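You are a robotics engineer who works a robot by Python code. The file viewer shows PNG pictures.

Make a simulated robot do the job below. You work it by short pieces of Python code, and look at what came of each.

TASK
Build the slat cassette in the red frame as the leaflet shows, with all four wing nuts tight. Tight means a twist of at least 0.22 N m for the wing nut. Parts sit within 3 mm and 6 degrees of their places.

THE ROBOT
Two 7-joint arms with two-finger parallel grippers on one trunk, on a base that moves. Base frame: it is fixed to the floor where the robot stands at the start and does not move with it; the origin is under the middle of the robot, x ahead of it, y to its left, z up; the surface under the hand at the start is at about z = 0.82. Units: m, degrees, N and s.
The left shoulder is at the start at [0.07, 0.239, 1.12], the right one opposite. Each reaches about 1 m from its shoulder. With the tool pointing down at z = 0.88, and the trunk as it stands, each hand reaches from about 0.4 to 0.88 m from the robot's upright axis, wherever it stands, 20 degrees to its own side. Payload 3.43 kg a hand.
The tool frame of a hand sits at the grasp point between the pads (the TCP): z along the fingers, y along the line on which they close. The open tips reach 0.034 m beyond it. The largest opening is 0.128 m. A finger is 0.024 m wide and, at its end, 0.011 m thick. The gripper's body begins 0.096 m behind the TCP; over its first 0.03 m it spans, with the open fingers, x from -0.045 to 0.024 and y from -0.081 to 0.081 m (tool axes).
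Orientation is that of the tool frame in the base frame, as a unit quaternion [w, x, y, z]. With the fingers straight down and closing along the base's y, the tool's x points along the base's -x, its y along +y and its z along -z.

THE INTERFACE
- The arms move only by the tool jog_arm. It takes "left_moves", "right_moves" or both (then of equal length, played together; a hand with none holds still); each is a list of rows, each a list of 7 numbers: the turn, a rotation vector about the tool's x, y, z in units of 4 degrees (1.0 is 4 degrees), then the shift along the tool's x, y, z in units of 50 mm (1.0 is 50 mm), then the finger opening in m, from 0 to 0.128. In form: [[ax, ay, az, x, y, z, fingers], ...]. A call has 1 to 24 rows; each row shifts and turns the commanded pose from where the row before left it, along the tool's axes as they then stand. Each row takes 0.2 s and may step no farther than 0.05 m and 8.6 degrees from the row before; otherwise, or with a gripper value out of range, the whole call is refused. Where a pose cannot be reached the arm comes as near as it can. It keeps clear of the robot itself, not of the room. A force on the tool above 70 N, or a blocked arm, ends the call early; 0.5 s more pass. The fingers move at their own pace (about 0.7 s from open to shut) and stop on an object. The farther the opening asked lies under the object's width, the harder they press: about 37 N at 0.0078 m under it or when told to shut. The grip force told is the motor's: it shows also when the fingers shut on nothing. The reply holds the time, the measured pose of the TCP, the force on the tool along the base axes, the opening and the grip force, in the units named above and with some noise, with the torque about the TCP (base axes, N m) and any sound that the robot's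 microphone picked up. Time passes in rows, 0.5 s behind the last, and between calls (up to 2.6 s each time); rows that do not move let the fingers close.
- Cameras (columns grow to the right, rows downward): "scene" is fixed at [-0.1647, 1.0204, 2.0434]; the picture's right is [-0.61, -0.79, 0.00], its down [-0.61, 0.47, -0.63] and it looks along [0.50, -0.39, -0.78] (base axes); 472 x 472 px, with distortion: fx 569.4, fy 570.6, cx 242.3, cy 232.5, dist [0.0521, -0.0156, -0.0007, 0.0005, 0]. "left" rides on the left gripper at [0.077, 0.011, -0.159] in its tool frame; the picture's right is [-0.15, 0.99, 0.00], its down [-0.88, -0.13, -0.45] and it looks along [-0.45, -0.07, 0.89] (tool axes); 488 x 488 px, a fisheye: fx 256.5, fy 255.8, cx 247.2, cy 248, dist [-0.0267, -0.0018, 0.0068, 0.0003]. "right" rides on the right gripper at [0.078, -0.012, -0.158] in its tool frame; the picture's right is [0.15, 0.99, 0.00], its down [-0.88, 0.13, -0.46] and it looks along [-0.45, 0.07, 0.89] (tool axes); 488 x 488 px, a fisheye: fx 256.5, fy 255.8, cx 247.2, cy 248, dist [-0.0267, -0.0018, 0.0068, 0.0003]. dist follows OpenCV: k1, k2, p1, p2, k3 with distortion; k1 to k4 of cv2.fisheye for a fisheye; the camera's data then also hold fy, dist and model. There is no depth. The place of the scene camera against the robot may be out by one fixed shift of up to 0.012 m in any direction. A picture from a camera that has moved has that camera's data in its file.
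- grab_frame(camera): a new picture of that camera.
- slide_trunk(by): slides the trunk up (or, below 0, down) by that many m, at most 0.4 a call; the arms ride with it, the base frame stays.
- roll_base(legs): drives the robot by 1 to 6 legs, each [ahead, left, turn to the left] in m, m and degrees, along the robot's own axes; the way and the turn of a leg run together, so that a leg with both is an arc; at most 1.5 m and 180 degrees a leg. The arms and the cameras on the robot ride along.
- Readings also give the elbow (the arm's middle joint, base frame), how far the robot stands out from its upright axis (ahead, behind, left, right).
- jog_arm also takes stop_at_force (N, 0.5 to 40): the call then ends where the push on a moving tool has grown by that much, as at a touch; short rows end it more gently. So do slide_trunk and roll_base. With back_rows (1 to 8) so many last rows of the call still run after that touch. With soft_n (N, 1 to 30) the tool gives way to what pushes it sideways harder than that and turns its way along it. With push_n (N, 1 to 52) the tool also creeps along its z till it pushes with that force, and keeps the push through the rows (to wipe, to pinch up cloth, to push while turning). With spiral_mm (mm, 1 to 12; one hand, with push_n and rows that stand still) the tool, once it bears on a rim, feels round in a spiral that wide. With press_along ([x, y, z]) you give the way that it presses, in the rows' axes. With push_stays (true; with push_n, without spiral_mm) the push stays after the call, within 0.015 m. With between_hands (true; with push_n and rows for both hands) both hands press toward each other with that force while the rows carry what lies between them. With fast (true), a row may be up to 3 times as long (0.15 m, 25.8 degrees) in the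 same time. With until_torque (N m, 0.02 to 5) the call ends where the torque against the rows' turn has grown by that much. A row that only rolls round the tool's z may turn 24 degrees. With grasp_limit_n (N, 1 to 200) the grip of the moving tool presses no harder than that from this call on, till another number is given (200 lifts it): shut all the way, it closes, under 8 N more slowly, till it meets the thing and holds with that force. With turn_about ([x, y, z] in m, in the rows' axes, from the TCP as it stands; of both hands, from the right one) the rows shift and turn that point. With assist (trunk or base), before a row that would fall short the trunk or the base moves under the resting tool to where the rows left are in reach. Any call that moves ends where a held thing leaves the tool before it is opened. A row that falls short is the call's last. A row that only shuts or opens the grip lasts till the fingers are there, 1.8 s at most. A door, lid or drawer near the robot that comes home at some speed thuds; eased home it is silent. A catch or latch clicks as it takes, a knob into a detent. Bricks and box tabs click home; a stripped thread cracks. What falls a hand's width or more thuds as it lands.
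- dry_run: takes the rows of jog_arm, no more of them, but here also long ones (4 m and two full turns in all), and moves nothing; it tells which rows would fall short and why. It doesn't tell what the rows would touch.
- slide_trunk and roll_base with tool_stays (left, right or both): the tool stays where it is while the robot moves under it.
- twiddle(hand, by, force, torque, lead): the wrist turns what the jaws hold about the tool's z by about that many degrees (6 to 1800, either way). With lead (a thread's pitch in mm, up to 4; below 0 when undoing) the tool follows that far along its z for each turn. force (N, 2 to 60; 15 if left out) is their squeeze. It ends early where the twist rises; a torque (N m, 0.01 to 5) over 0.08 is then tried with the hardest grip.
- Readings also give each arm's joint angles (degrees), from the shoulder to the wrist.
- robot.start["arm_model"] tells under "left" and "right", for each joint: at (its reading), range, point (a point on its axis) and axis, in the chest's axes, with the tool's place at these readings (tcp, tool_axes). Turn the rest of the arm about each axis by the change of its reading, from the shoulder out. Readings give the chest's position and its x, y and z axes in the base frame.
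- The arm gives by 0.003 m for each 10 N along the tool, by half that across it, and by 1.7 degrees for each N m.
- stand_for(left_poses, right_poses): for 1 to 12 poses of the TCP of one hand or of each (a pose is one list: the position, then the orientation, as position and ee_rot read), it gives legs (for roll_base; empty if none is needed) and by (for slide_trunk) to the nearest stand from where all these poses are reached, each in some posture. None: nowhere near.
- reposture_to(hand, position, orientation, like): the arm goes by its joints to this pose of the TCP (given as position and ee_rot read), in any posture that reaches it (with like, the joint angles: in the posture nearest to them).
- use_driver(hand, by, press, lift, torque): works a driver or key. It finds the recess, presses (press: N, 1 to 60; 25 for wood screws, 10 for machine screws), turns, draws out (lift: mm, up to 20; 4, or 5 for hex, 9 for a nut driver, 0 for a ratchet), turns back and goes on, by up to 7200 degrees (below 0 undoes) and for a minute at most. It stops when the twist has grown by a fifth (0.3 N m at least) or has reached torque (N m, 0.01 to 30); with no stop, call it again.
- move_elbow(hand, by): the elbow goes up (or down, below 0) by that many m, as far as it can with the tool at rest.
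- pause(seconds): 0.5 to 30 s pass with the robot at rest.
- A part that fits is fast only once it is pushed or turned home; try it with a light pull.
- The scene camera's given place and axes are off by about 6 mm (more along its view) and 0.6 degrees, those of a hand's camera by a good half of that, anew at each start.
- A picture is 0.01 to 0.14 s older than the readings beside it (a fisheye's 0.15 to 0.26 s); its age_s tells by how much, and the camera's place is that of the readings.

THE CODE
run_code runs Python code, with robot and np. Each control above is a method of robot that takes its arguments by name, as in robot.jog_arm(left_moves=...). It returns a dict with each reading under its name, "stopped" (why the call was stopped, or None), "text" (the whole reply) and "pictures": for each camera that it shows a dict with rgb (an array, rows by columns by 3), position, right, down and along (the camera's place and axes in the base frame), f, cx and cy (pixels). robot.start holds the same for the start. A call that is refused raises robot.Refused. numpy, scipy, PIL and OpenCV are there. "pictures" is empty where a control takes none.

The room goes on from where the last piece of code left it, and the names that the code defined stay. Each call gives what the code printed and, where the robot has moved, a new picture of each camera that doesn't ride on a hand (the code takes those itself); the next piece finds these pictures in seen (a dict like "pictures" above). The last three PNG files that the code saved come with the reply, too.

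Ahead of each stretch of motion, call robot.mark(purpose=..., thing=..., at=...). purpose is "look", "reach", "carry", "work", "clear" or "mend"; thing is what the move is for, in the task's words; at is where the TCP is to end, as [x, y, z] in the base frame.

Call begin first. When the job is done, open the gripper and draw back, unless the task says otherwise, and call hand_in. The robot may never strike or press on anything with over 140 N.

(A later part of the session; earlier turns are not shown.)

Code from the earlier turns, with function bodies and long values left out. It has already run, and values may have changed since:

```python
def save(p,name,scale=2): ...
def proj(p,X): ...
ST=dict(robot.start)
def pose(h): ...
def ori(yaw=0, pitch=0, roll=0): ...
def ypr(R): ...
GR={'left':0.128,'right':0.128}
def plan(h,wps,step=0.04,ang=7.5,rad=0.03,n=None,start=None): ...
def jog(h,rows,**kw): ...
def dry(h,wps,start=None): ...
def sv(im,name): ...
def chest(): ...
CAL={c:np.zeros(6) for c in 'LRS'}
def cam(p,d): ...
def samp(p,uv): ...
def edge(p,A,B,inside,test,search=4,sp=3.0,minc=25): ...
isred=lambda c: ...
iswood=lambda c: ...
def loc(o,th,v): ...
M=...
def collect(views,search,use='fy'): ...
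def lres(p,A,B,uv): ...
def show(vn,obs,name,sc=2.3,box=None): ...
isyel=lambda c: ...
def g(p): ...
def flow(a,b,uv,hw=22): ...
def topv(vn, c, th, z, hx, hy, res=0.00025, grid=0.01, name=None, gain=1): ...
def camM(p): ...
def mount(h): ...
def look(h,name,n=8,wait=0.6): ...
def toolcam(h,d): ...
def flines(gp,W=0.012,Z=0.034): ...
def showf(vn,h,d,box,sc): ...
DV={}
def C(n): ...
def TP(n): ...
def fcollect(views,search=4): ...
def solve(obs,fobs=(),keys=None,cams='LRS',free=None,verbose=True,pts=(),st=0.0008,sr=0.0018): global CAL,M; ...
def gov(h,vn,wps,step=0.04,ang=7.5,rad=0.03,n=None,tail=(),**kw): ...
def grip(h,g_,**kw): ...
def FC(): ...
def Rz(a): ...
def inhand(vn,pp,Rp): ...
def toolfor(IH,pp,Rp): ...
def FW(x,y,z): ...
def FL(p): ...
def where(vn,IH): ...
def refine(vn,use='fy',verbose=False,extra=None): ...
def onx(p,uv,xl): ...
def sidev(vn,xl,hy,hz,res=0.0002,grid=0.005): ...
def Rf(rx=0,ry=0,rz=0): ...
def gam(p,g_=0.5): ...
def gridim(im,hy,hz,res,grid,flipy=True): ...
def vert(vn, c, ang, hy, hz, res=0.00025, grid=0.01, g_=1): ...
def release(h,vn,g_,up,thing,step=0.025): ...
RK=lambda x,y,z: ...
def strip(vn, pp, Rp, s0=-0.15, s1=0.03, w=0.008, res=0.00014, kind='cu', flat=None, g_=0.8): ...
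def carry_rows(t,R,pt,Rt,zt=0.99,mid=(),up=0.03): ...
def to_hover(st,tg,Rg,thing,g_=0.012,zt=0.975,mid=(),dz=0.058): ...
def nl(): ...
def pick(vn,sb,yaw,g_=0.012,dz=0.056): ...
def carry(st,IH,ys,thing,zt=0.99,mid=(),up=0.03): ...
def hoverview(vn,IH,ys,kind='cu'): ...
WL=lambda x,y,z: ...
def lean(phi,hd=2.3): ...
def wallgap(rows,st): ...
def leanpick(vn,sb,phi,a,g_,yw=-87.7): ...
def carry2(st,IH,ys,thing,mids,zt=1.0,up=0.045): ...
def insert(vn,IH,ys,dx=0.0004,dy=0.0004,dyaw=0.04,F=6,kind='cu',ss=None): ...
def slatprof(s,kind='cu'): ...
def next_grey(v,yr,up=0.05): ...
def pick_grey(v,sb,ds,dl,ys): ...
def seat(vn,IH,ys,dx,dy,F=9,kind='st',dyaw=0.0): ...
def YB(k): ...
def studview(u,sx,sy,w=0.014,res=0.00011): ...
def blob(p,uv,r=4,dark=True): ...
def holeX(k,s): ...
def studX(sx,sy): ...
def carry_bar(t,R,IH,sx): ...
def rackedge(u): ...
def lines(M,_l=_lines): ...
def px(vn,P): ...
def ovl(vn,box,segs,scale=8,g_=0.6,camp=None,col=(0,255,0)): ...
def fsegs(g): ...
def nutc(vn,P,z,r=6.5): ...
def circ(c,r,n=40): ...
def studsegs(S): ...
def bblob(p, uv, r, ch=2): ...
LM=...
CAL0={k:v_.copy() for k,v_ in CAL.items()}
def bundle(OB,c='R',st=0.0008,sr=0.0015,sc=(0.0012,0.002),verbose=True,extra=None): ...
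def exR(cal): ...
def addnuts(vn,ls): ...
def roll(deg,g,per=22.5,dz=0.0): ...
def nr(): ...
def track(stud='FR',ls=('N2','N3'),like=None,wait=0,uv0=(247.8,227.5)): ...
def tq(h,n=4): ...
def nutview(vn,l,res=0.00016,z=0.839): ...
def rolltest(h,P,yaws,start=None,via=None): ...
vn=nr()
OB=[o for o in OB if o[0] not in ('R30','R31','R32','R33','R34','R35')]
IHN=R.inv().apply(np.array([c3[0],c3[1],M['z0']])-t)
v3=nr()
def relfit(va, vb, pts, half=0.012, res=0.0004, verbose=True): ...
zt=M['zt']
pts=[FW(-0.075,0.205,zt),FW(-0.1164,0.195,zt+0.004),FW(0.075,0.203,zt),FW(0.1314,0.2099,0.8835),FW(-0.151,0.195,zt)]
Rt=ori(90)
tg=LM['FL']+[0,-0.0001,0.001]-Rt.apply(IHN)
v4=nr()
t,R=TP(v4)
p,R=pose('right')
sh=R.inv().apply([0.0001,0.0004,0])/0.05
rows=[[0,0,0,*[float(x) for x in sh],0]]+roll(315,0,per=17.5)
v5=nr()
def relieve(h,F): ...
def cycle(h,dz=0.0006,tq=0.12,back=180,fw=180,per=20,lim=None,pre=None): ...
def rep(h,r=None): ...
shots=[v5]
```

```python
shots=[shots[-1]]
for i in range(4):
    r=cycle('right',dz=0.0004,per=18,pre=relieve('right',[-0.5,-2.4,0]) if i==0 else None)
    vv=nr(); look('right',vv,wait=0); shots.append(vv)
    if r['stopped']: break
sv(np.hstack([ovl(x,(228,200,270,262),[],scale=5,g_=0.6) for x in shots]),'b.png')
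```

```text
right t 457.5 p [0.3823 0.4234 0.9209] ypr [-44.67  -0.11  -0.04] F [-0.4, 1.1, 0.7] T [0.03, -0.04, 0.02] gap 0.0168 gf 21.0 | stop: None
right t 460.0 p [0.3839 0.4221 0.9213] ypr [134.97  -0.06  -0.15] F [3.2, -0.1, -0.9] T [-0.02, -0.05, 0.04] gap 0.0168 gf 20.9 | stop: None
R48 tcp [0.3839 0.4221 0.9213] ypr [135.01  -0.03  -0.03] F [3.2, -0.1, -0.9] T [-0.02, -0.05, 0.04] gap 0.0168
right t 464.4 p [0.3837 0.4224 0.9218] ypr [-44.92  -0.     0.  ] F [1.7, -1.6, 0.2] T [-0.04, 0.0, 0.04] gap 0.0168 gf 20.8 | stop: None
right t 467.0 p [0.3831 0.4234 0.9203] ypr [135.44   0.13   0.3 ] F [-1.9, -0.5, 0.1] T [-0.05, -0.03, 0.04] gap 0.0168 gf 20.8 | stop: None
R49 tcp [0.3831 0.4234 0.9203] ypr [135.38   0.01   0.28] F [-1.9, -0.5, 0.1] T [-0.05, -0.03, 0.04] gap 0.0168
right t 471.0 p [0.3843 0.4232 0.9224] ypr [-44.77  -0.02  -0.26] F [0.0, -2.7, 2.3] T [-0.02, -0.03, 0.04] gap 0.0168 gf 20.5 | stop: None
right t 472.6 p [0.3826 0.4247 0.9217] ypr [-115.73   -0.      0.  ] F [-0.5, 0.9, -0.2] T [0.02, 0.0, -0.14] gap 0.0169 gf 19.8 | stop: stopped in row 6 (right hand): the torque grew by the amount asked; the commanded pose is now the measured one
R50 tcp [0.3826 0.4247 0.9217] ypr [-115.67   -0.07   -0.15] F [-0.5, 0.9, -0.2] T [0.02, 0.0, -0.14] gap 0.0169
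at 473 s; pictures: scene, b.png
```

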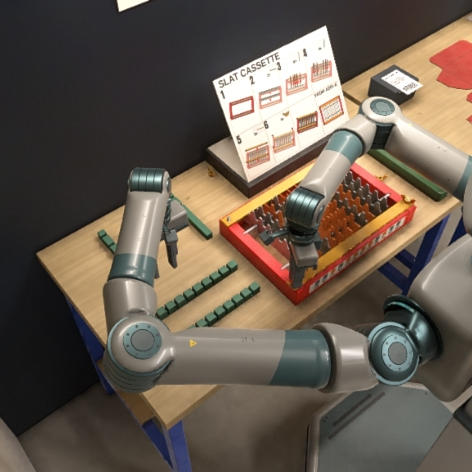

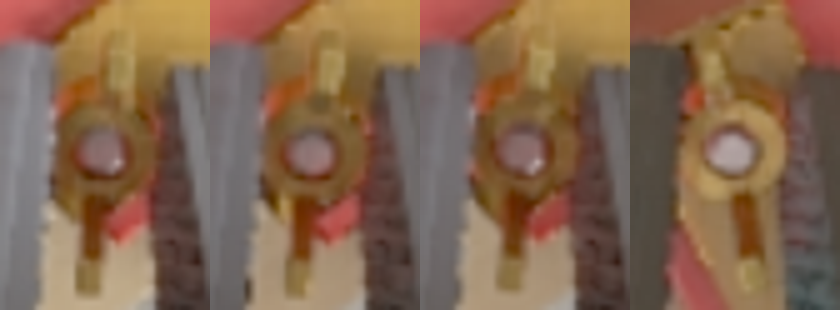

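```python
y0=ypr(pose('right')[1])[0]
r=jog('right',roll(32,0,per=2),until_torque=0.46)
print('turned',y0-ypr(pose('right')[1])[0])
vv=nr(); look('right',vv,wait=0)
sv(np.hstack([ovl(x,(210,185,290,270),[],scale=7,g_=0.7) for x in (shots[-1],vv)]),'b.png')
```

```text
right t 478.3 p [0.3824 0.4243 0.9218] ypr [-142.3     0.04    0.11] F [-2.4, -1.0, 0.8] T [-0.02, 0.02, 0.11] gap 0.0173 gf 21.5 | stop: stopped in row 15 (right hand): the torque grew by the amount asked; the commanded pose is now the measured one
turned 26.570000000000007
R51 tcp [0.3824 0.4243 0.9218] ypr [-142.45    0.04    0.1 ] F [-2.4, -1.0, 0.8] T [-0.02, 0.02, 0.11] gap 0.0173
at 478 s; pictures: scene, b.png
```

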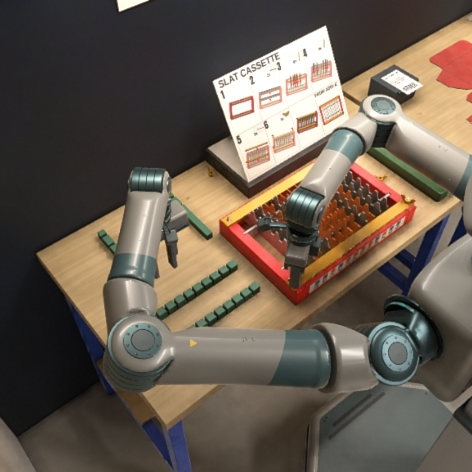

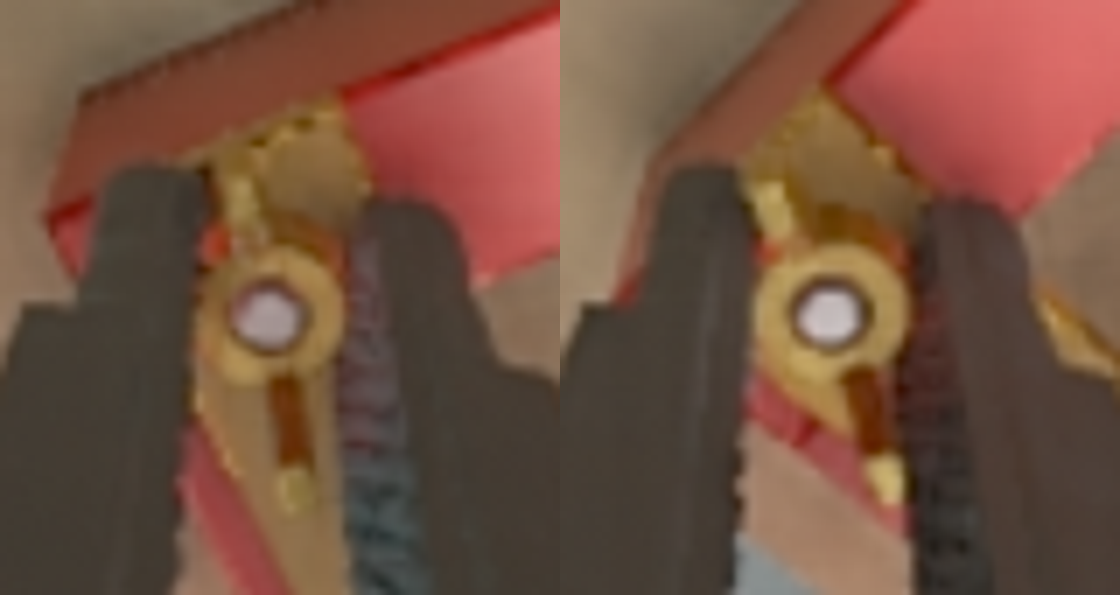

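```python
r=jog('right',roll(1.3,0,per=0.65))
T1=tq('right',1)
t=np.array([LM['FL'][0],LM['FL'][1],0.9215]); p,R=pose('right'); n3=LM['N3']
for yw in (-122,58):
    wps=[(t+[0,0,0.05],R,0.036),([n3[0],n3[1],0.97],ori(yw),0.036),([n3[0],n3[1],0.856],ori(yw),0.036)] if yw<0 else [(t+[0,0,0.05],R,0.036),((t+[n3[0],n3[1],1.02])/2,ori(-50),0.036),([n3[0],n3[1],0.97],ori(yw),0.036),([n3[0],n3[1],0.856],ori(yw),0.036)]
    dry('right',wps,start=(t,R))
SRR=LM['RR']
for y0 in (10,20,30,40):
    rolltest('right',[SRR[0],SRR[1],0.93],(y0,y0-315),start=(t,R),via=[(t+[0,0,0.05],R,0),([n3[0],n3[1],0.97],ori(-122),0),([SRR[0],SRR[1],0.97],ori(y0-10),0)])
```

```text
right t 479.1 p [0.3823 0.4242 0.9218] ypr [-143.17   -0.22    0.07] F [-1.8, -0.2, 0.3] T [-0.16, 0.07, 0.38] gap 0.0173 gf 20.9 | stop: None
  torque [-0.09  0.13  0.37] [0.37] F [-1.4 -0.3 -0.1] yaw -143.27 gap 0.0175
every row is in reach
right hand would fall short: row 12, 13 (row 12: joint 6, 7 at its end (1 is at the shoulder); short by 0.066 m and 8.0 degrees; another posture of the arm reaches the last pose; with assist the robot looks for a place from which the rows are in reach)
18 every row is in reach
19 every row is in reach
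19 every row is in reach
19 every row is in reach
at 480 s; pictures: scene
```

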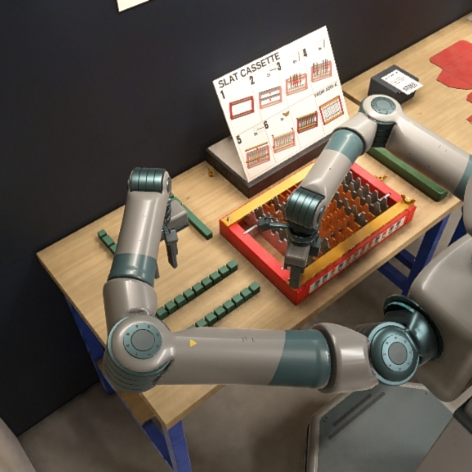

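```python
robot.mark(purpose='clear',thing='wing nut',at=[0.3825,0.4225,0.95])
GR['right']=0.036
a=t+[0,0,0.026]
rows=[[0,0,0,0,0,0,0.036]]+plan('right',[(a,R,0.036)],step=0.015,start=(t,R))
rows2=plan('right',[(t+[0,0,0.052],R,0.036),([n3[0],n3[1],0.973],ori(-123),0.036),([n3[0],n3[1],0.868],ori(-122),0.036)],step=0.04,ang=8.2,rad=0.035,start=(a,R))
jog('right',rows)
robot.mark(purpose='reach',thing='wing nut',at=[round(float(n3[0]),4),round(float(n3[1]),4),0.868])
r=jog('right',rows2)
vn=nr(); look('right',vn,n=16); DV[vn]=np.zeros(6); save(globals()[vn],'a.png'); print(ST['right_joint angles'])
print(proj(C(vn),LM['FR']),proj(C(vn),LM['RR']))
```

```text
right t 480.9 p [0.3836 0.4224 0.9475] ypr [-143.75    0.14    0.07] F [-0.4, 0.1, 0.4] T [-0.01, 0.03, 0.0] gap 0.0364 gf 0.0 | stop: None
right t 485.2 p [ 0.5389 -0.0562  0.868 ] ypr [-122.61   -0.11   -0.2 ] F [0.1, 0.4, -0.6] T [-0.02, 0.03, 0.02] gap 0.0364 gf 0.1 | stop: None
R52 tcp [ 0.539  -0.0565  0.8679] ypr [-122.55   -0.24   -0.13] F [0.1, -0.4, 0.1] T [-0.02, -0.03, -0.02] gap 0.0364
[83.6, 58.7, -83.8, 112.6, -92.8, 91.7, -3.8]
[[ 49.31133037 264.32585004]] [[399.90792487  82.38328464]]
at 486 s; pictures: scene, a.png
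```

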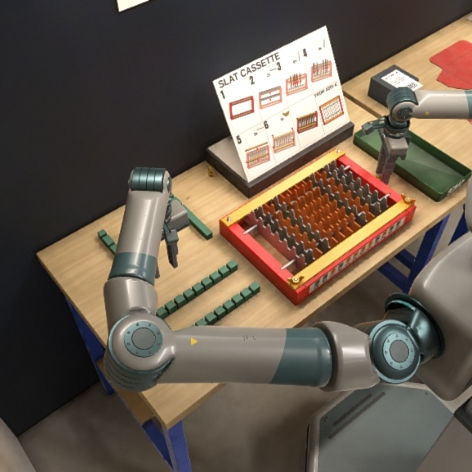

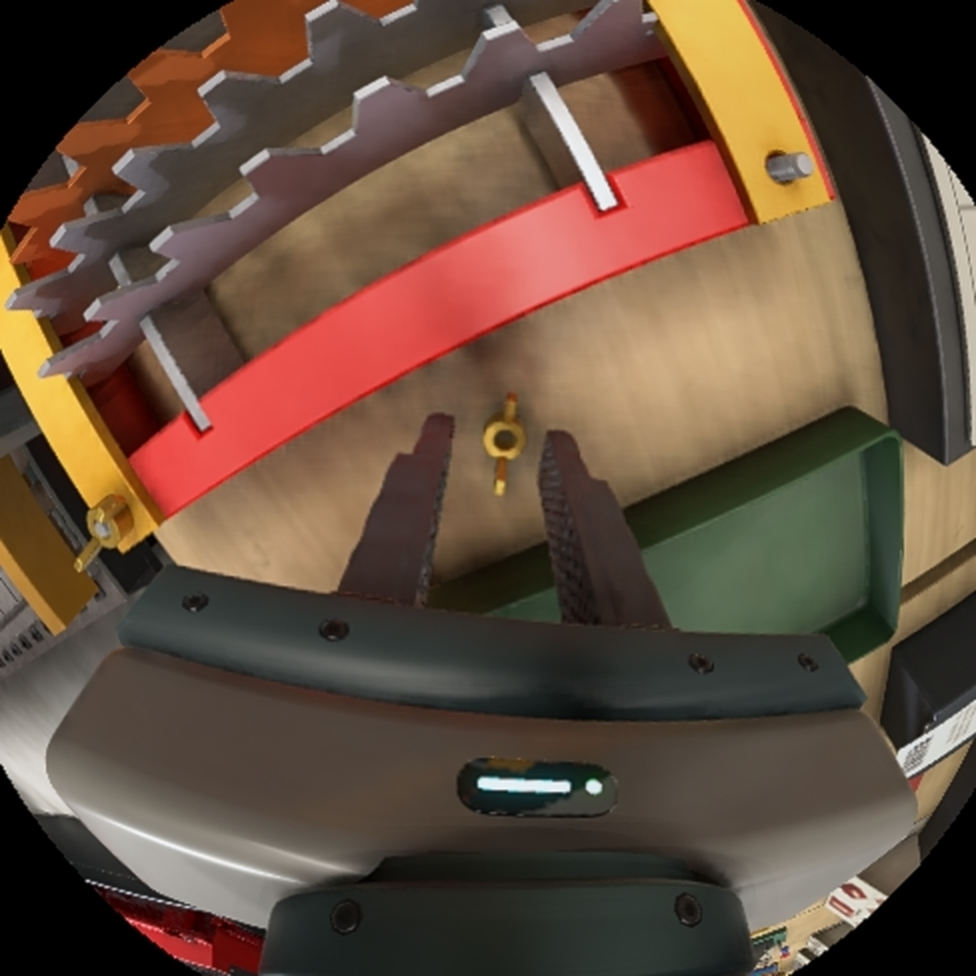

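```python
p=globals()[vn]
uFR=bblob(p,(50.2,264),3.6); print(uFR)
OB.append((vn,'FR',uFR,0.5)); addnuts(vn,['N3']); bundle(OB,extra=exR,verbose=False)
ims=[]
for l in('FR','RR'):
    u=np.round(proj(C(vn),LM[l])[0]).astype(int); ims.append(ovl(vn,(u[0]-20,u[1]-16,u[0]+12,u[1]+16),studsegs(LM[l]),scale=15,camp=C(vn),g_=1)); print(u)
sv(np.hstack(ims),'a.png')
t,R=TP(vn); c,uv=nutc(vn,LM['N3'],0.8299,r=7.5); print(t,ypr(R),c,'in tool',R.inv().apply(c-t))
```

```text
[ 50.12024888 264.69430984]
R52 N3 [ 1.8 -0.3  0. ]
[ 50 264]
[401  83]
[ 0.54019505 -0.05536078  0.86719459] [-122.55   -0.31   -0.12] [ 0.54378513 -0.05400598  0.8299    ] in tool [0.00287038 0.00237618 0.03730584]
at 486 s; pictures: a.png
```

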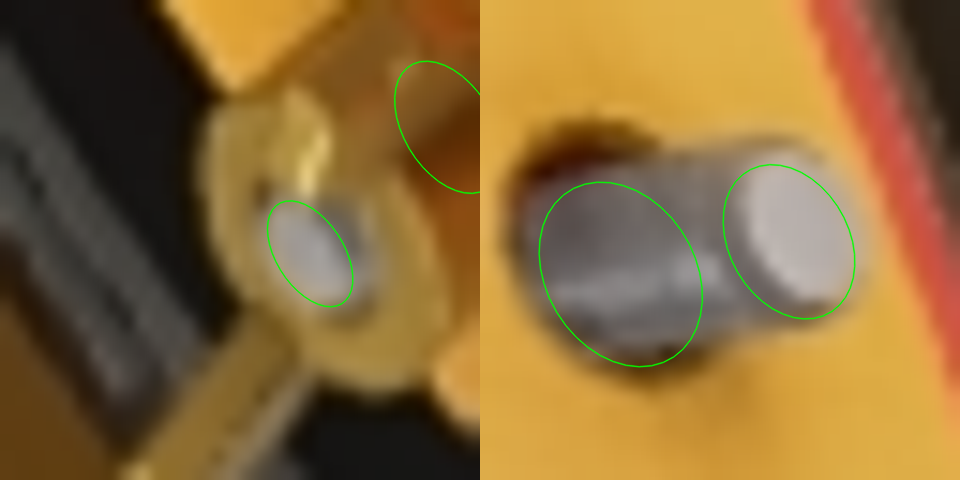

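```python
OB.append((vn,'RR',np.array([402.2,81.6]),0.4)); bundle(OB,extra=exR,verbose=False); print(LM['RR'],np.round((CAL['R']-CAL0['R'])*1e3,2))
t,R=TP(vn); c,uv=nutc(vn,LM['N3'],0.8299,r=7.5); print(t,ypr(R),c,'in tool',R.inv().apply(c-t))
Rg=ori(-122.2); tg=np.array([c[0],c[1],0.8558])-Rg.apply([-0.0002,-0.0004,0])
robot.mark(purpose='reach',thing='wing nut',at=[round(float(x),4) for x in tg])
r=gov('right',vn,[(tg+[0,0,0.005],Rg,0.036),(tg,Rg,0.03)],step=0.005,rad=0.003,stop_at_force=4)
v2=nr(); look('right',v2,n=16,wait=0); DV[v2]=DV[vn].copy(); p=globals()[v2]
c3,uv=nutc(v2,LM['N3'],0.8299,r=8); t,R=TP(v2); print(t,ypr(R),uv,'in tool',R.inv().apply(c3-t))
sv(np.hstack([ovl('R22',(210,185,290,270),[],scale=7,g_=0.8),ovl(v2,(210,185,290,270),[],scale=7,g_=0.8)]),'b.png')
```

```text
[0.66224815 0.01387988 0.89649315] [-0.71 -0.14  1.71 -0.82  0.23 -1.04]
[ 0.53983909 -0.05549876  0.86701979] [-122.56   -0.3    -0.13] [ 0.54343374 -0.05406746  0.8299    ] in tool [0.00294535 0.00234537 0.03713048]
right t 487.7 p [ 0.5426 -0.053   0.8565] ypr [-122.2     0.1    -0.06] F [1.0, 0.1, 0.1] T [-0.02, 0.0, 0.02] gap 0.03 gf 0.0 | stop: None
R53 tcp [ 0.5426 -0.053   0.8565] ypr [-122.26    0.     -0.07] F [1.0, 0.1, 0.1] T [-0.02, 0.0, 0.02] gap 0.03
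[ 0.54447475 -0.05499067  0.85654572] [-122.28   -0.07   -0.08] [248.72529791 227.73931721] in tool [-0.00045648 -0.00022088  0.02664552]
at 488 s; pictures: scene, b.png
```

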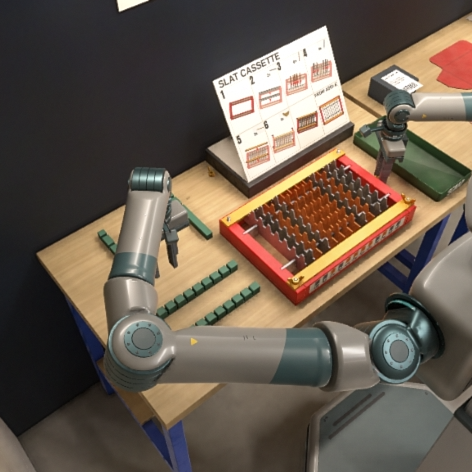

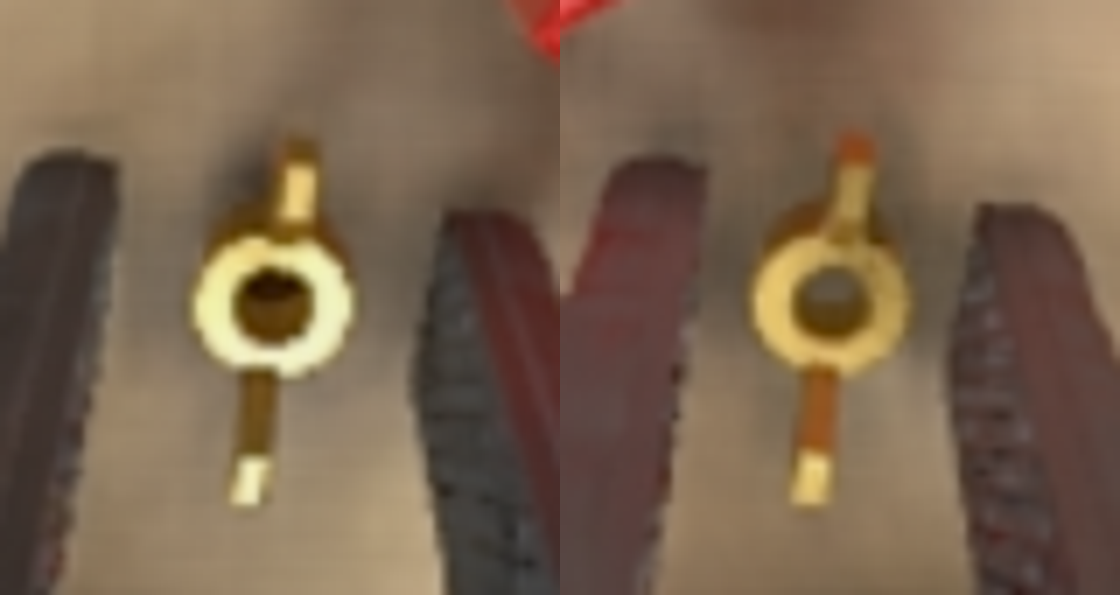

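```python
jog('right',[[0,0,0,0,0,0,0]],grasp_limit_n=200)
v2=nr(); look('right',v2,n=16,wait=0); DV[v2]=DV[vn].copy()
t,R=TP(v2); c3,uv=nutc(v2,LM['N3'],0.8299,r=8); IHN=R.inv().apply(np.array([c3[0],c3[1],M['z0']])-t); print(t,ypr(R),uv,'IHN',IHN)
SRR=LM['RR']; hv=np.array([SRR[0],SRR[1],0.964])
robot.mark(purpose='carry',thing='wing nut',at=[round(float(x),4) for x in hv])
wps=[(t+[0,0,0.02],R,0),(t+[0,0,0.113],ori(-70),0),([SRR[0]-0.01,SRR[1]-0.006,0.970],ori(22),0),(hv,ori(30),0)]
rows=plan('right',wps,step=0.03,ang=8.2,rad=0.035,start=(t,R)); print(len(rows))
r=jog('right',rows)
print(ST['right_joint angles'],ST['right_elbow'],ST["right joints allow a turn about the tool's z of"])
vn=nr(); look('right',vn,n=16); DV[vn]=np.zeros(6); save(globals()[vn],'a.png')
sv(ovl(vn,(225,185,275,245),studsegs(LM['RR']),scale=16,camp=C(vn),g_=0.8),'b.png')
```

```text
right t 488.3 p [ 0.5433 -0.0524  0.8551] ypr [-122.2     0.2    -0.11] F [0.1, -0.1, 0.1] T [-0.03, -0.01, 0.0] gap 0.0167 gf 36.7 | stop: None
R54 tcp [ 0.5433 -0.0524  0.8551] ypr [-122.16    0.08   -0.1 ] F [0.1, -0.1, 0.1] T [-0.03, -0.01, 0.0] gap 0.0167
[ 0.54381386 -0.05336143  0.85643457] [-122.18    0.     -0.11] [247.73082955 228.70450092] IHN [-0.00133596 -0.0008515   0.0377526 ]
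21
right t 493.0 p [0.6606 0.0142 0.9623] ypr [29.66 -0.01 -0.47] F [0.2, 1.7, -1.2] T [0.0, -0.02, -0.01] gap 0.0167 gf 36.8 | stop: None
[90.9, 39.6, -78.9, 87.6, -90.4, 101.6, -161.8] [0.41, -0.2067, 1.134] [330.0, -10.0]
R55 tcp [0.6611 0.0147 0.9619] ypr [29.67 -0.01 -0.26] F [-0.3, 0.5, -0.3] T [-0.03, -0.02, -0.01] gap 0.0167
at 494 s; pictures: scene, a.png, b.png
```

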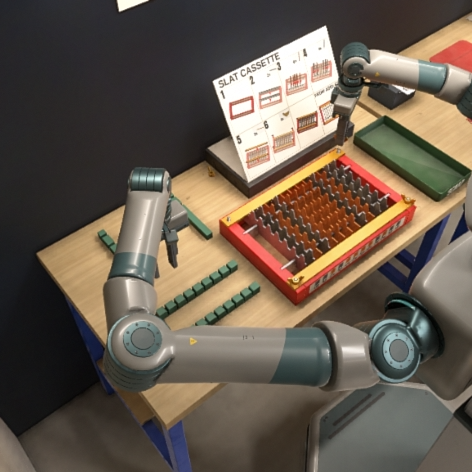

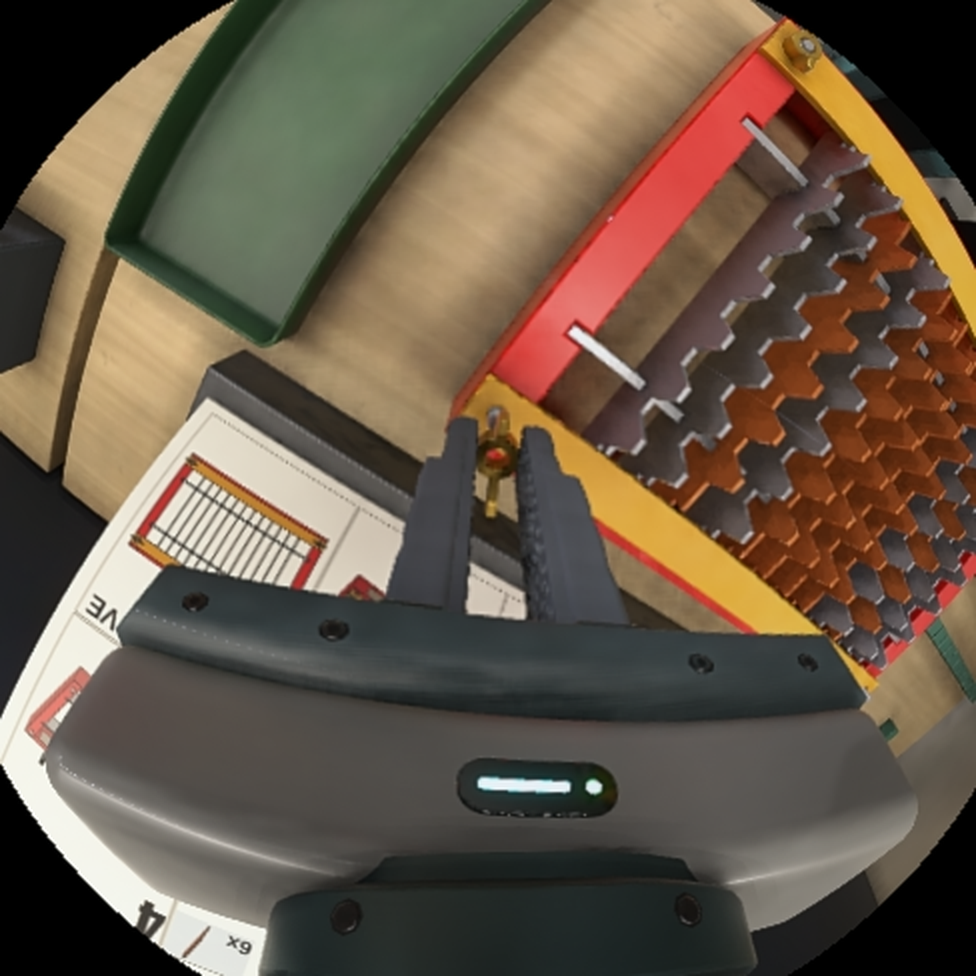

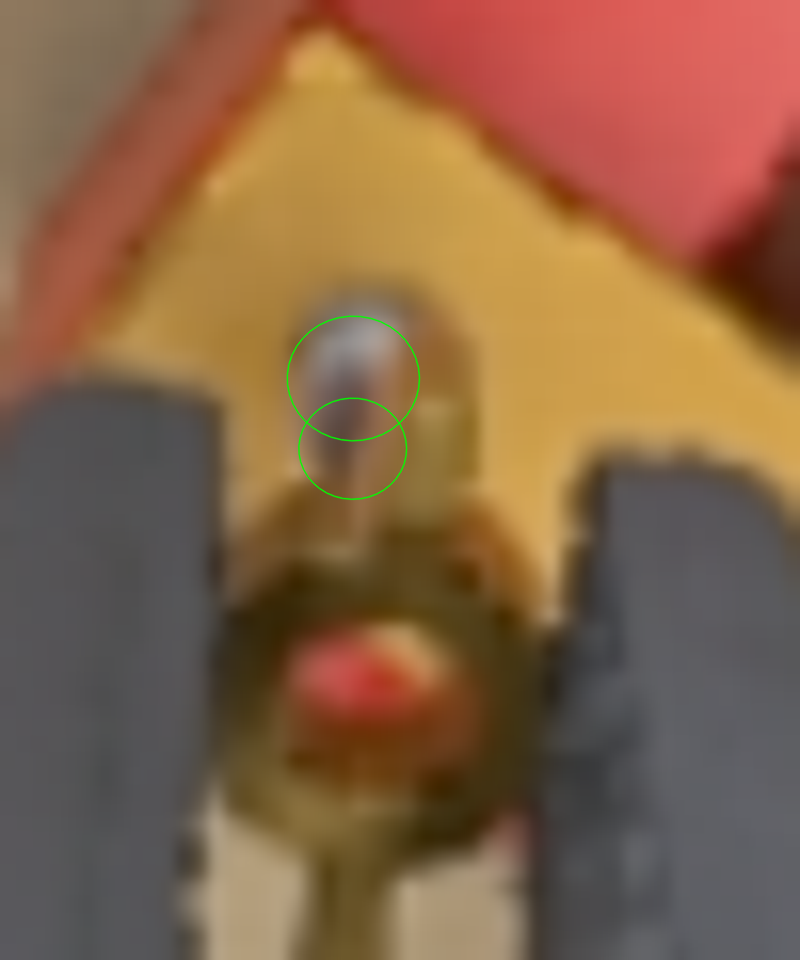

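```python
ptsR=[FW(-0.075,-0.205,zt),FW(0.075,-0.205,zt),FW(0.1164,-0.195,zt+0.004),FW(0.1164,-0.2245,zt+0.005),FW(-0.1164,-0.2245,zt+0.005)]
relfit('R52',v2,ptsR+[FW(0.1314,-0.2099,0.889)])
t,R=TP(v2); c3,uv=nutc(v2,LM['N3'],0.8299,r=8); IHN=R.inv().apply(np.array([c3[0],c3[1],M['z0']])-t); print(t,ypr(R),uv,'IHN',IHN)
p=globals()[vn]; uFR=bblob(p,proj(C(vn),LM['FR'])[0],3.2); print(uFR,proj(C(vn),LM['FR']))
sv(np.vstack([topv(x,FC(),M['fth'],zt,(0.05,0.16),(-0.24,-0.14),res=0.00022)[:498,:452] for x in ('R52',vn)]),'a.png')
sv(np.vstack([topv(x,FC(),M['fth'],0.8835,(0.10,0.16),(-0.24,-0.18),res=0.00013)[:460,:460] for x in ('R52',vn)]),'b.png')
```

```text
patch [ -75. -205.  875.] [-0.67 -0.64] 0.17
  patch [  75. -205.  875.] [-0.06 -0.57] 0.16
  patch [ 116. -195.  879.] [ 0.12 -0.34] 0.08
  patch [ 116. -225.  880.] [ 0.17 -0.47] 0.15
  patch [-116. -225.  880.] [-0.67 -0.13] 0.94
  patch [ 131. -210.  889.] [ 0.13 -0.34] 0.22
  resid px [-0.11 -0.31 -0.08 -0.21 -0.09 -0.01 -0.1   0.07  0.23  0.33  0.19  0.16]
[ 0.54401192 -0.05294012  0.85591683] [-122.16   -0.02   -0.12] [247.7310948  228.70498754] IHN [-0.00112377 -0.0008849   0.03723464]
[403.92699094  21.97351099] [[403.72459935  21.80205529]]
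at 494 s; pictures: a.png, b.png
```

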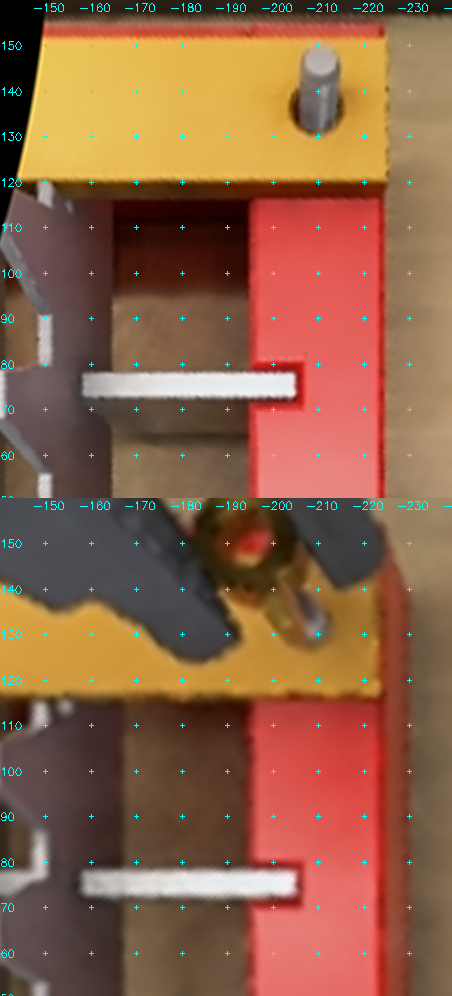

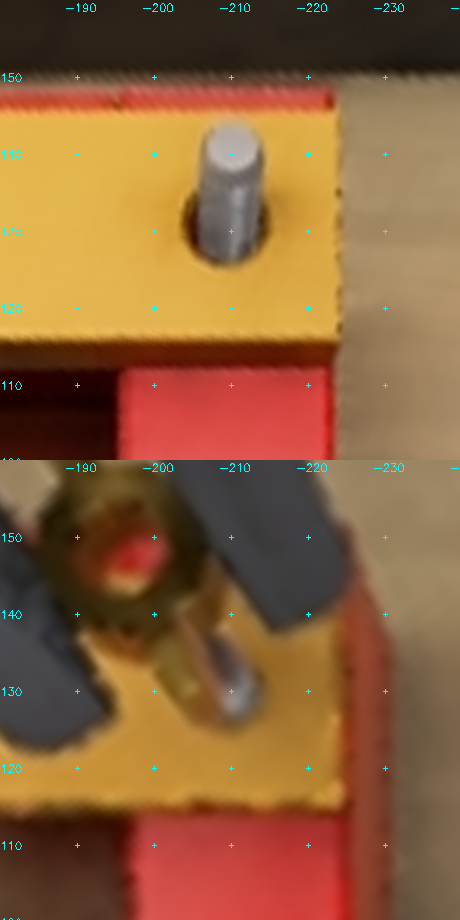

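```python
relfit('R52',vn,[FW(-0.075,-0.205,zt),FW(0.075,-0.205,zt),FW(0.075,-0.188,zt)],half=0.011)
t,R=TP(vn); print(t,ypr(R)); print('nut bottom - stud',np.round((t+R.apply(IHN)-LM['RR'])*1e3,1))
a=ovl(vn,(225,185,275,245),studsegs(LM['RR']),scale=10,camp=C(vn),g_=0.8)
Rt=ori(30); tg=LM['RR']+[0,0,0.003]-Rt.apply(IHN)
robot.mark(purpose='carry',thing='wing nut',at=[round(float(x),4) for x in tg])
r=gov('right',vn,[(tg+[0,0,0.010],Rt,0),(tg,Rt,0)],step=0.01,rad=0.005,stop_at_force=3)
v3=nr(); look('right',v3,n=16); DV[v3]=DV[vn].copy()
ptsR2=[FW(-0.075,-0.205,zt),FW(0.075,-0.205,zt),FW(0.075,-0.188,zt),FW(0.110,-0.2245,zt),FW(-0.1164,-0.195,zt+0.004)]
relfit(vn,v3,ptsR2)
t,R=TP(v3); print(t,ypr(R)); print('nut bottom - stud',np.round((t+R.apply(IHN)-LM['RR'])*1e3,1))
sv(np.hstack([a,ovl(v3,(225,185,275,245),studsegs(LM['RR']),scale=10,camp=C(v3),g_=0.7)]),'b.png')
```

```text
patch [ -75. -205.  875.] [-0.48  0.06] 0.27
  patch [  75. -205.  875.] [-0.12 -0.09] 0.43
  patch [  75. -188.  875.] [-0.28  0.35] 0.33
  resid px [ 0.   -0.03  0.28  0.12 -0.25 -0.11]
[0.66010574 0.01476209 0.96130893] [29.66 -0.09 -0.24]
nut bottom - stud [-0.7  0.5 27.6]
right t 495.1 p [0.6638 0.0146 0.9374] ypr [30.13  0.02 -0.36] F [-0.9, 1.0, 0.0] T [-0.03, -0.01, 0.01] gap 0.0167 gf 36.7 | stop: None
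R56 tcp [0.6637 0.0147 0.9372] ypr [30.09 -0.07 -0.45] F [-1.0, 0.2, -0.4] T [-0.02, 0.0, 0.03] gap 0.0167
  patch [ -75. -205.  875.] [-0.05 -0.55] 0.18
  patch [  75. -205.  875.] [ 0.71 -0.5 ] 0.22
  patch [  75. -188.  875.] [ 0.73 -0.32] 0.2
  patch [ 110. -224.  875.] [ 1.17 -0.69] 0.39
  patch [-116. -195.  879.] [-0.5  -0.79] 0.2
  resid px [-0.09 -0.19 -0.21 -0.05  0.08  0.14  0.19 -0.11  0.06  0.23]
[0.66078777 0.01480463 0.93706623] [30.06 -0.16 -0.42]
nut bottom - stud [0.  0.4 3.3]
at 496 s; pictures: scene, b.png
```

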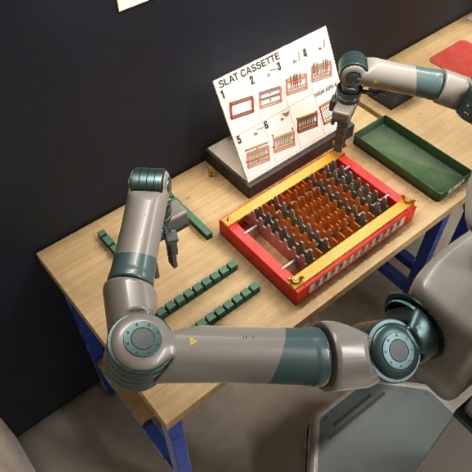

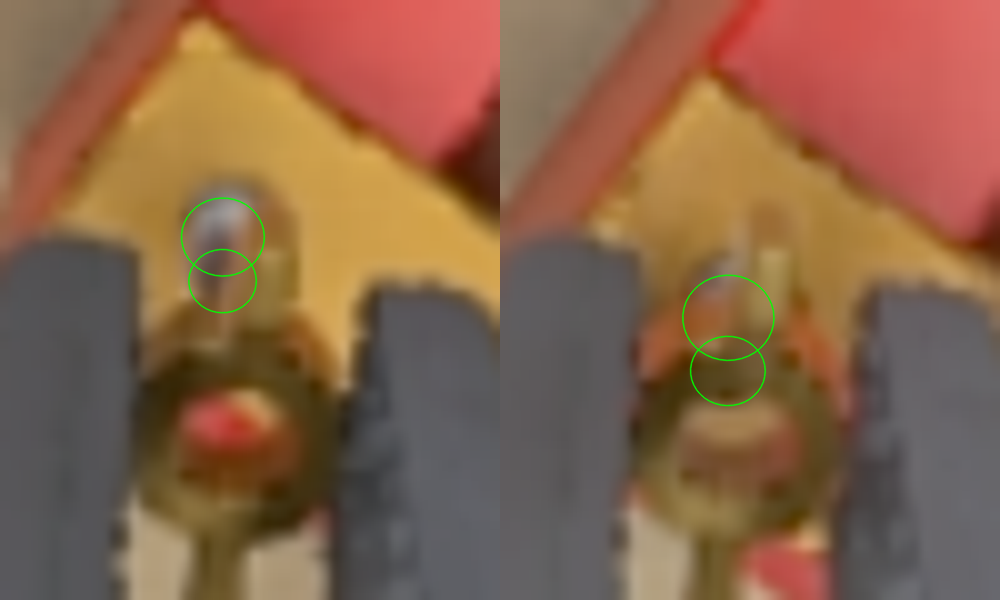

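```python
Rt=ori(30); tg=LM['RR']+[-0.0005,-0.0003,0.001]-Rt.apply(IHN)
robot.mark(purpose='carry',thing='wing nut',at=[round(float(x),4) for x in tg-[0,0,0.006]])
r=gov('right',v3,[(tg,Rt,0),(tg-[0,0,0.008],Rt,0)],step=0.0012,rad=0.0005,stop_at_force=3.5)
v4=nr(); look('right',v4,n=12); DV[v4]=DV[v3].copy(); print(ST['right_mean force'])
relfit(vn,v4,ptsR2,verbose=False)
t,R=TP(v4); print(t,ypr(R)); print('nut bottom - stud',np.round((t+R.apply(IHN)-LM['RR'])*1e3,1))
sv(np.hstack([ovl('R26',(220,190,280,255),[],scale=9,g_=0.8),ovl(v4,(220,190,280,255),[],scale=9,g_=0.7)]),'b.png')
```

```text
right t 498.5 p [0.6626 0.0134 0.928 ] ypr [30.13  0.23  0.41] F [0.1, 0.6, -1.1] T [0.07, -0.02, 0.03] gap 0.0167 gf 37.3 | stop: None
R57 tcp [0.6625 0.0133 0.928 ] ypr [30.21  0.1   0.47] F [0.0, 2.8, -0.8] T [0.11, 0.0, 0.0] gap 0.0167
[-0.05, 2.15, -0.52]
[0.66031092 0.01372607 0.92639053] [30.16 -0.    0.5 ]
nut bottom - stud [-0.7 -0.1 -7.3]
at 499 s; pictures: scene, b.png
```

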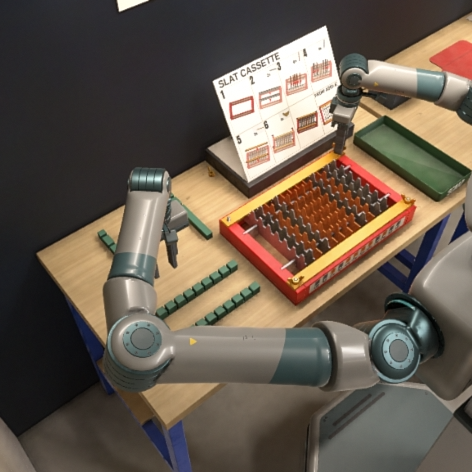

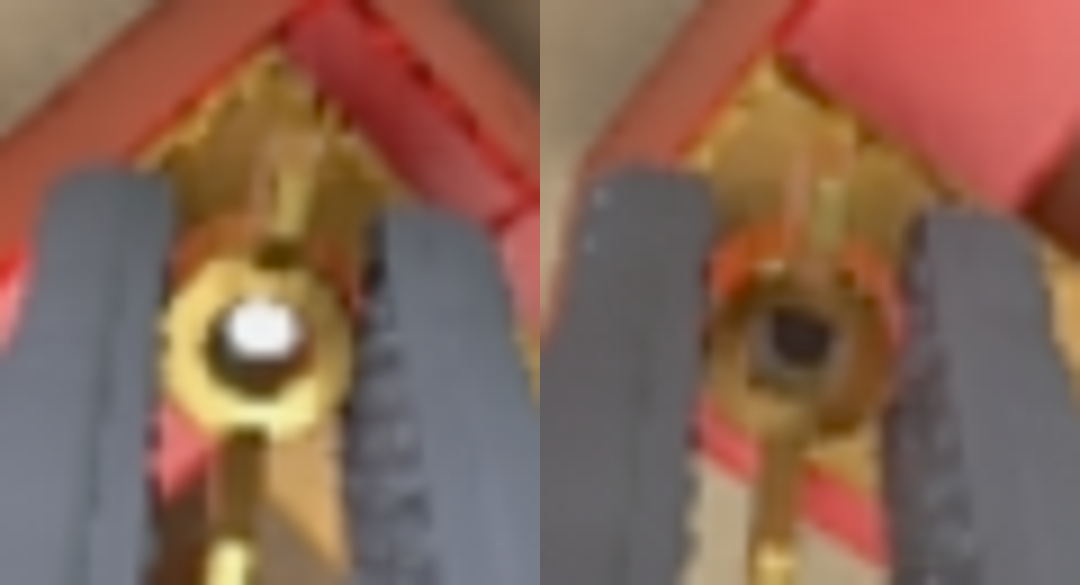

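```python
p,R=pose('right')
sh=R.inv().apply([0.0,0.0003,0])/0.05
rows=[[0,0,0,*[float(x) for x in sh],0]]+roll(315,0,per=17.5)
robot.mark(purpose='work',thing='wing nut',at=[0.6622,0.0139,0.921])
try: r=jog('right',rows,push_n=4,until_torque=0.15,turn_about=[-0.0006,0,0])
except robot.Refused as e:
    print('refused',e); r=jog('right',rows,push_n=4,until_torque=0.15)
v5=nr(); look('right',v5,n=12,wait=0.5); print(ST['right_mean force'],ST['right_joint angles'])
sv(np.hstack([ovl('R27',(220,190,280,255),[],scale=9,g_=0.8),ovl(v5,(220,190,280,255),[],scale=9,g_=0.7)]),'b.png')
```

```text
right t 503.8 p [0.6626 0.0137 0.9242] ypr [75.21  0.43 -0.19] F [-0.4, 2.7, 2.5] T [0.12, -0.11, 0.0] gap 0.0167 gf 37.2 | stop: None
R58 tcp [0.6626 0.0136 0.9242] ypr [75.17  0.35 -0.07] F [-0.3, 3.6, 2.9] T [0.06, -0.03, 0.02] gap 0.0167
[0.15, 2.71, 3.49] [82.1, 39.1, -70.3, 88.1, -96.8, 103.7, 151.8]
at 504 s; pictures: scene, b.png
```

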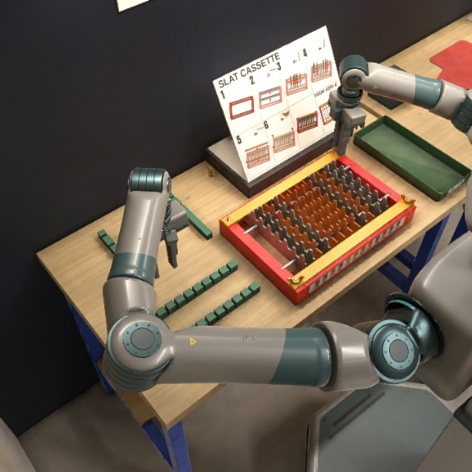

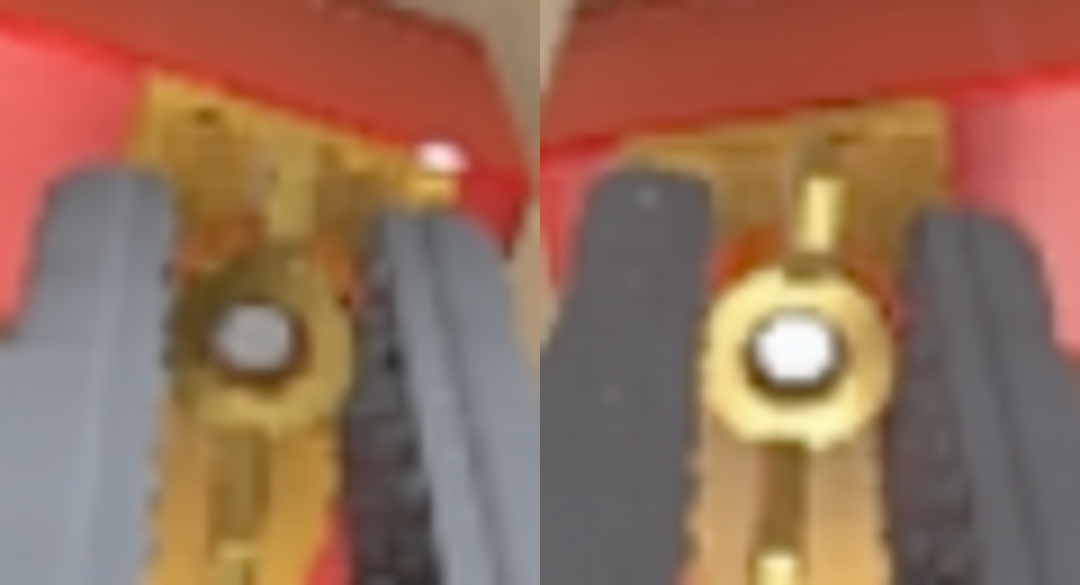

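```python
def cycle(h,dz=0.0006,tq=0.12,back=180,fw=180,per=20,lim=None,pre=None,cen=None):
    kw={} if lim is None else dict(grasp_limit_n=lim)
    bk=roll(-back,0.05) if cen is None else [[0,0,-2,cen[0]/0.05,cen[1]/0.05,0,0.05]]+roll(-back+8,0.05)
    jog(h,([pre] if pre else [])+[[0,0,0,0,0,0,0.05]]+bk+[[0,0,0,0,0,0,0]],**kw)
    return jog(h,roll(fw,0,per=per,dz=dz),until_torque=tq)
shots=[v5]
for i in range(3):
    r=cycle('right',lim=22 if i==0 else None,pre=relieve('right',ST['right_mean force']) if i==0 else None,cen=(-0.0006,0) if i==0 else None)
    vv=nr(); look('right',vv,wait=0); shots.append(vv)
    if r['stopped']: break
sv(np.hstack([ovl(x,(228,200,270,262),[],scale=5,g_=0.8) for x in shots]),'b.png')
```

```text
right t 508.3 p [0.6625 0.0124 0.9229] ypr [-104.7    -0.46   -0.22] F [0.0, -0.8, 0.7] T [0.0, -0.01, 0.04] gap 0.0174 gf 13.1 | stop: None
right t 510.7 p [0.6621 0.0137 0.9228] ypr [75.14  0.73  0.01] F [-0.2, 3.3, -0.7] T [0.07, -0.06, 0.02] gap 0.0168 gf 20.6 | stop: None
R59 tcp [0.6621 0.0137 0.9228] ypr [75.13  0.75  0.16] F [-0.2, 3.3, -0.7] T [0.07, -0.06, 0.02] gap 0.0168
right t 514.7 p [0.6623 0.0137 0.9226] ypr [-104.79   -0.35   -0.45] F [-1.7, 0.4, -1.0] T [0.04, -0.03, -0.01] gap 0.0167 gf 21.0 | stop: None
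right t 517.1 p [0.6625 0.0144 0.9237] ypr [75.21  0.5  -0.1 ] F [1.1, 3.2, 0.8] T [0.08, -0.01, 0.02] gap 0.017 gf 21.7 | stop: None
R60 tcp [0.6625 0.0144 0.9237] ypr [75.06  0.57 -0.11] F [1.1, 3.2, 0.8] T [0.08, -0.01, 0.02] gap 0.017
right t 521.1 p [0.6615 0.0134 0.9221] ypr [-104.7    -0.44   -0.38] F [-1.4, -0.3, 0.4] T [0.02, -0.04, -0.01] gap 0.0166 gf 21.5 | stop: None
right t 523.5 p [0.6624 0.0145 0.9212] ypr [75.21  0.71  0.17] F [1.1, 3.2, -0.4] T [0.04, -0.02, 0.05] gap 0.0164 gf 21.1 | stop: None
R61 tcp [0.6624 0.0145 0.9212] ypr [75.15  0.68  0.22] F [1.1, 3.2, -0.4] T [0.04, -0.02, 0.05] gap 0.0164
at 524 s; pictures: scene, b.png
```

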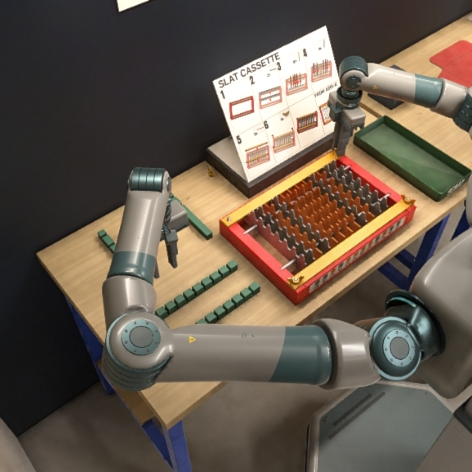

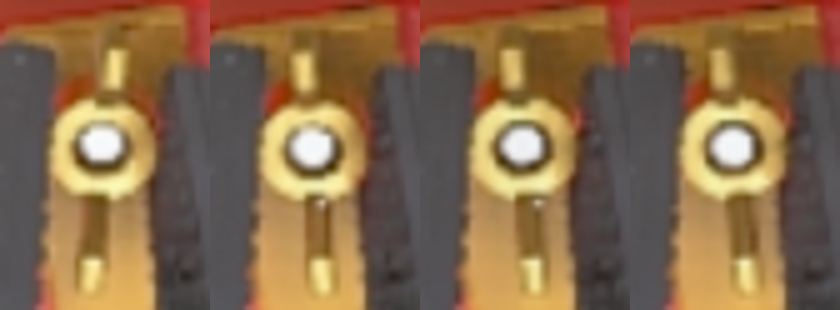

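```python
shots=[shots[-1]]
for i in range(5):
    b=194 if i==0 else 180
    r=cycle('right',dz=0.00045,per=18,back=b,fw=b,pre=relieve('right',[0,1.6,0]) if i==0 else None)
    vv=nr(); look('right',vv,wait=0); shots.append(vv)
    if r['stopped']: break
sv(np.hstack([ovl(x,(228,200,270,262),[],scale=4,g_=0.8) for x in shots]),'b.png')
```

```text
right t 527.6 p [0.6624 0.0139 0.9212] ypr [-90.65  -0.24  -0.24] F [-0.8, 0.0, -0.2] T [-0.01, -0.06, 0.01] gap 0.0171 gf 13.4 | stop: None
right t 530.4 p [0.6626 0.0145 0.9198] ypr [75.14  0.59 -0.17] F [0.6, 3.6, -0.1] T [0.04, -0.06, 0.07] gap 0.017 gf 21.4 | stop: None
R62 tcp [0.6626 0.0145 0.9198] ypr [75.24  0.55 -0.15] F [0.6, 3.6, -0.1] T [0.04, -0.06, 0.07] gap 0.017
right t 534.8 p [0.6615 0.0135 0.921 ] ypr [-104.96   -0.53   -0.31] F [2.0, -0.6, 0.4] T [0.05, -0.07, -0.01] gap 0.017 gf 21.1 | stop: None
right t 537.4 p [0.663  0.0155 0.9195] ypr [75.3   0.68 -0.24] F [3.4, 1.7, 0.3] T [0.03, -0.04, 0.04] gap 0.017 gf 20.8 | stop: None
R63 tcp [0.663  0.0155 0.9195] ypr [75.29  0.57 -0.21] F [3.4, 1.7, 0.3] T [0.03, -0.04, 0.04] gap 0.017
right t 541.4 p [0.6639 0.0137 0.9214] ypr [-104.79   -0.46   -0.22] F [1.5, -1.5, 2.0] T [-0.09, 0.0, 0.02] gap 0.017 gf 21.2 | stop: None
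right t 544.0 p [0.6614 0.0143 0.922 ] ypr [75.3   0.52 -0.26] F [2.6, 1.6, 0.6] T [0.05, 0.0, 0.01] gap 0.0168 gf 21.1 | stop: None
R64 tcp [0.6614 0.0143 0.922 ] ypr [75.29  0.47 -0.21] F [2.6, 1.6, 0.6] T [0.05, 0.0, 0.01] gap 0.0168
right t 548.0 p [0.6622 0.0146 0.922 ] ypr [-104.86   -0.39   -0.13] F [1.1, -1.7, -0.6] T [-0.03, -0.05, -0.01] gap 0.0168 gf 21.2 | stop: None
right t 549.6 p [0.661  0.014  0.9212] ypr [-174.96   -0.12   -0.22] F [0.1, -1.0, 0.2] T [-0.05, 0.02, -0.1] gap 0.0169 gf 22.5 | stop: stopped in row 6 (right hand): the torque grew by the amount asked; the commanded pose is now the measured one
R65 tcp [0.661  0.014  0.9212] ypr [-174.92   -0.15   -0.14] F [0.1, -1.0, 0.2] T [-0.05, 0.02, -0.1] gap 0.0169
at 550 s; pictures: scene, b.png
```

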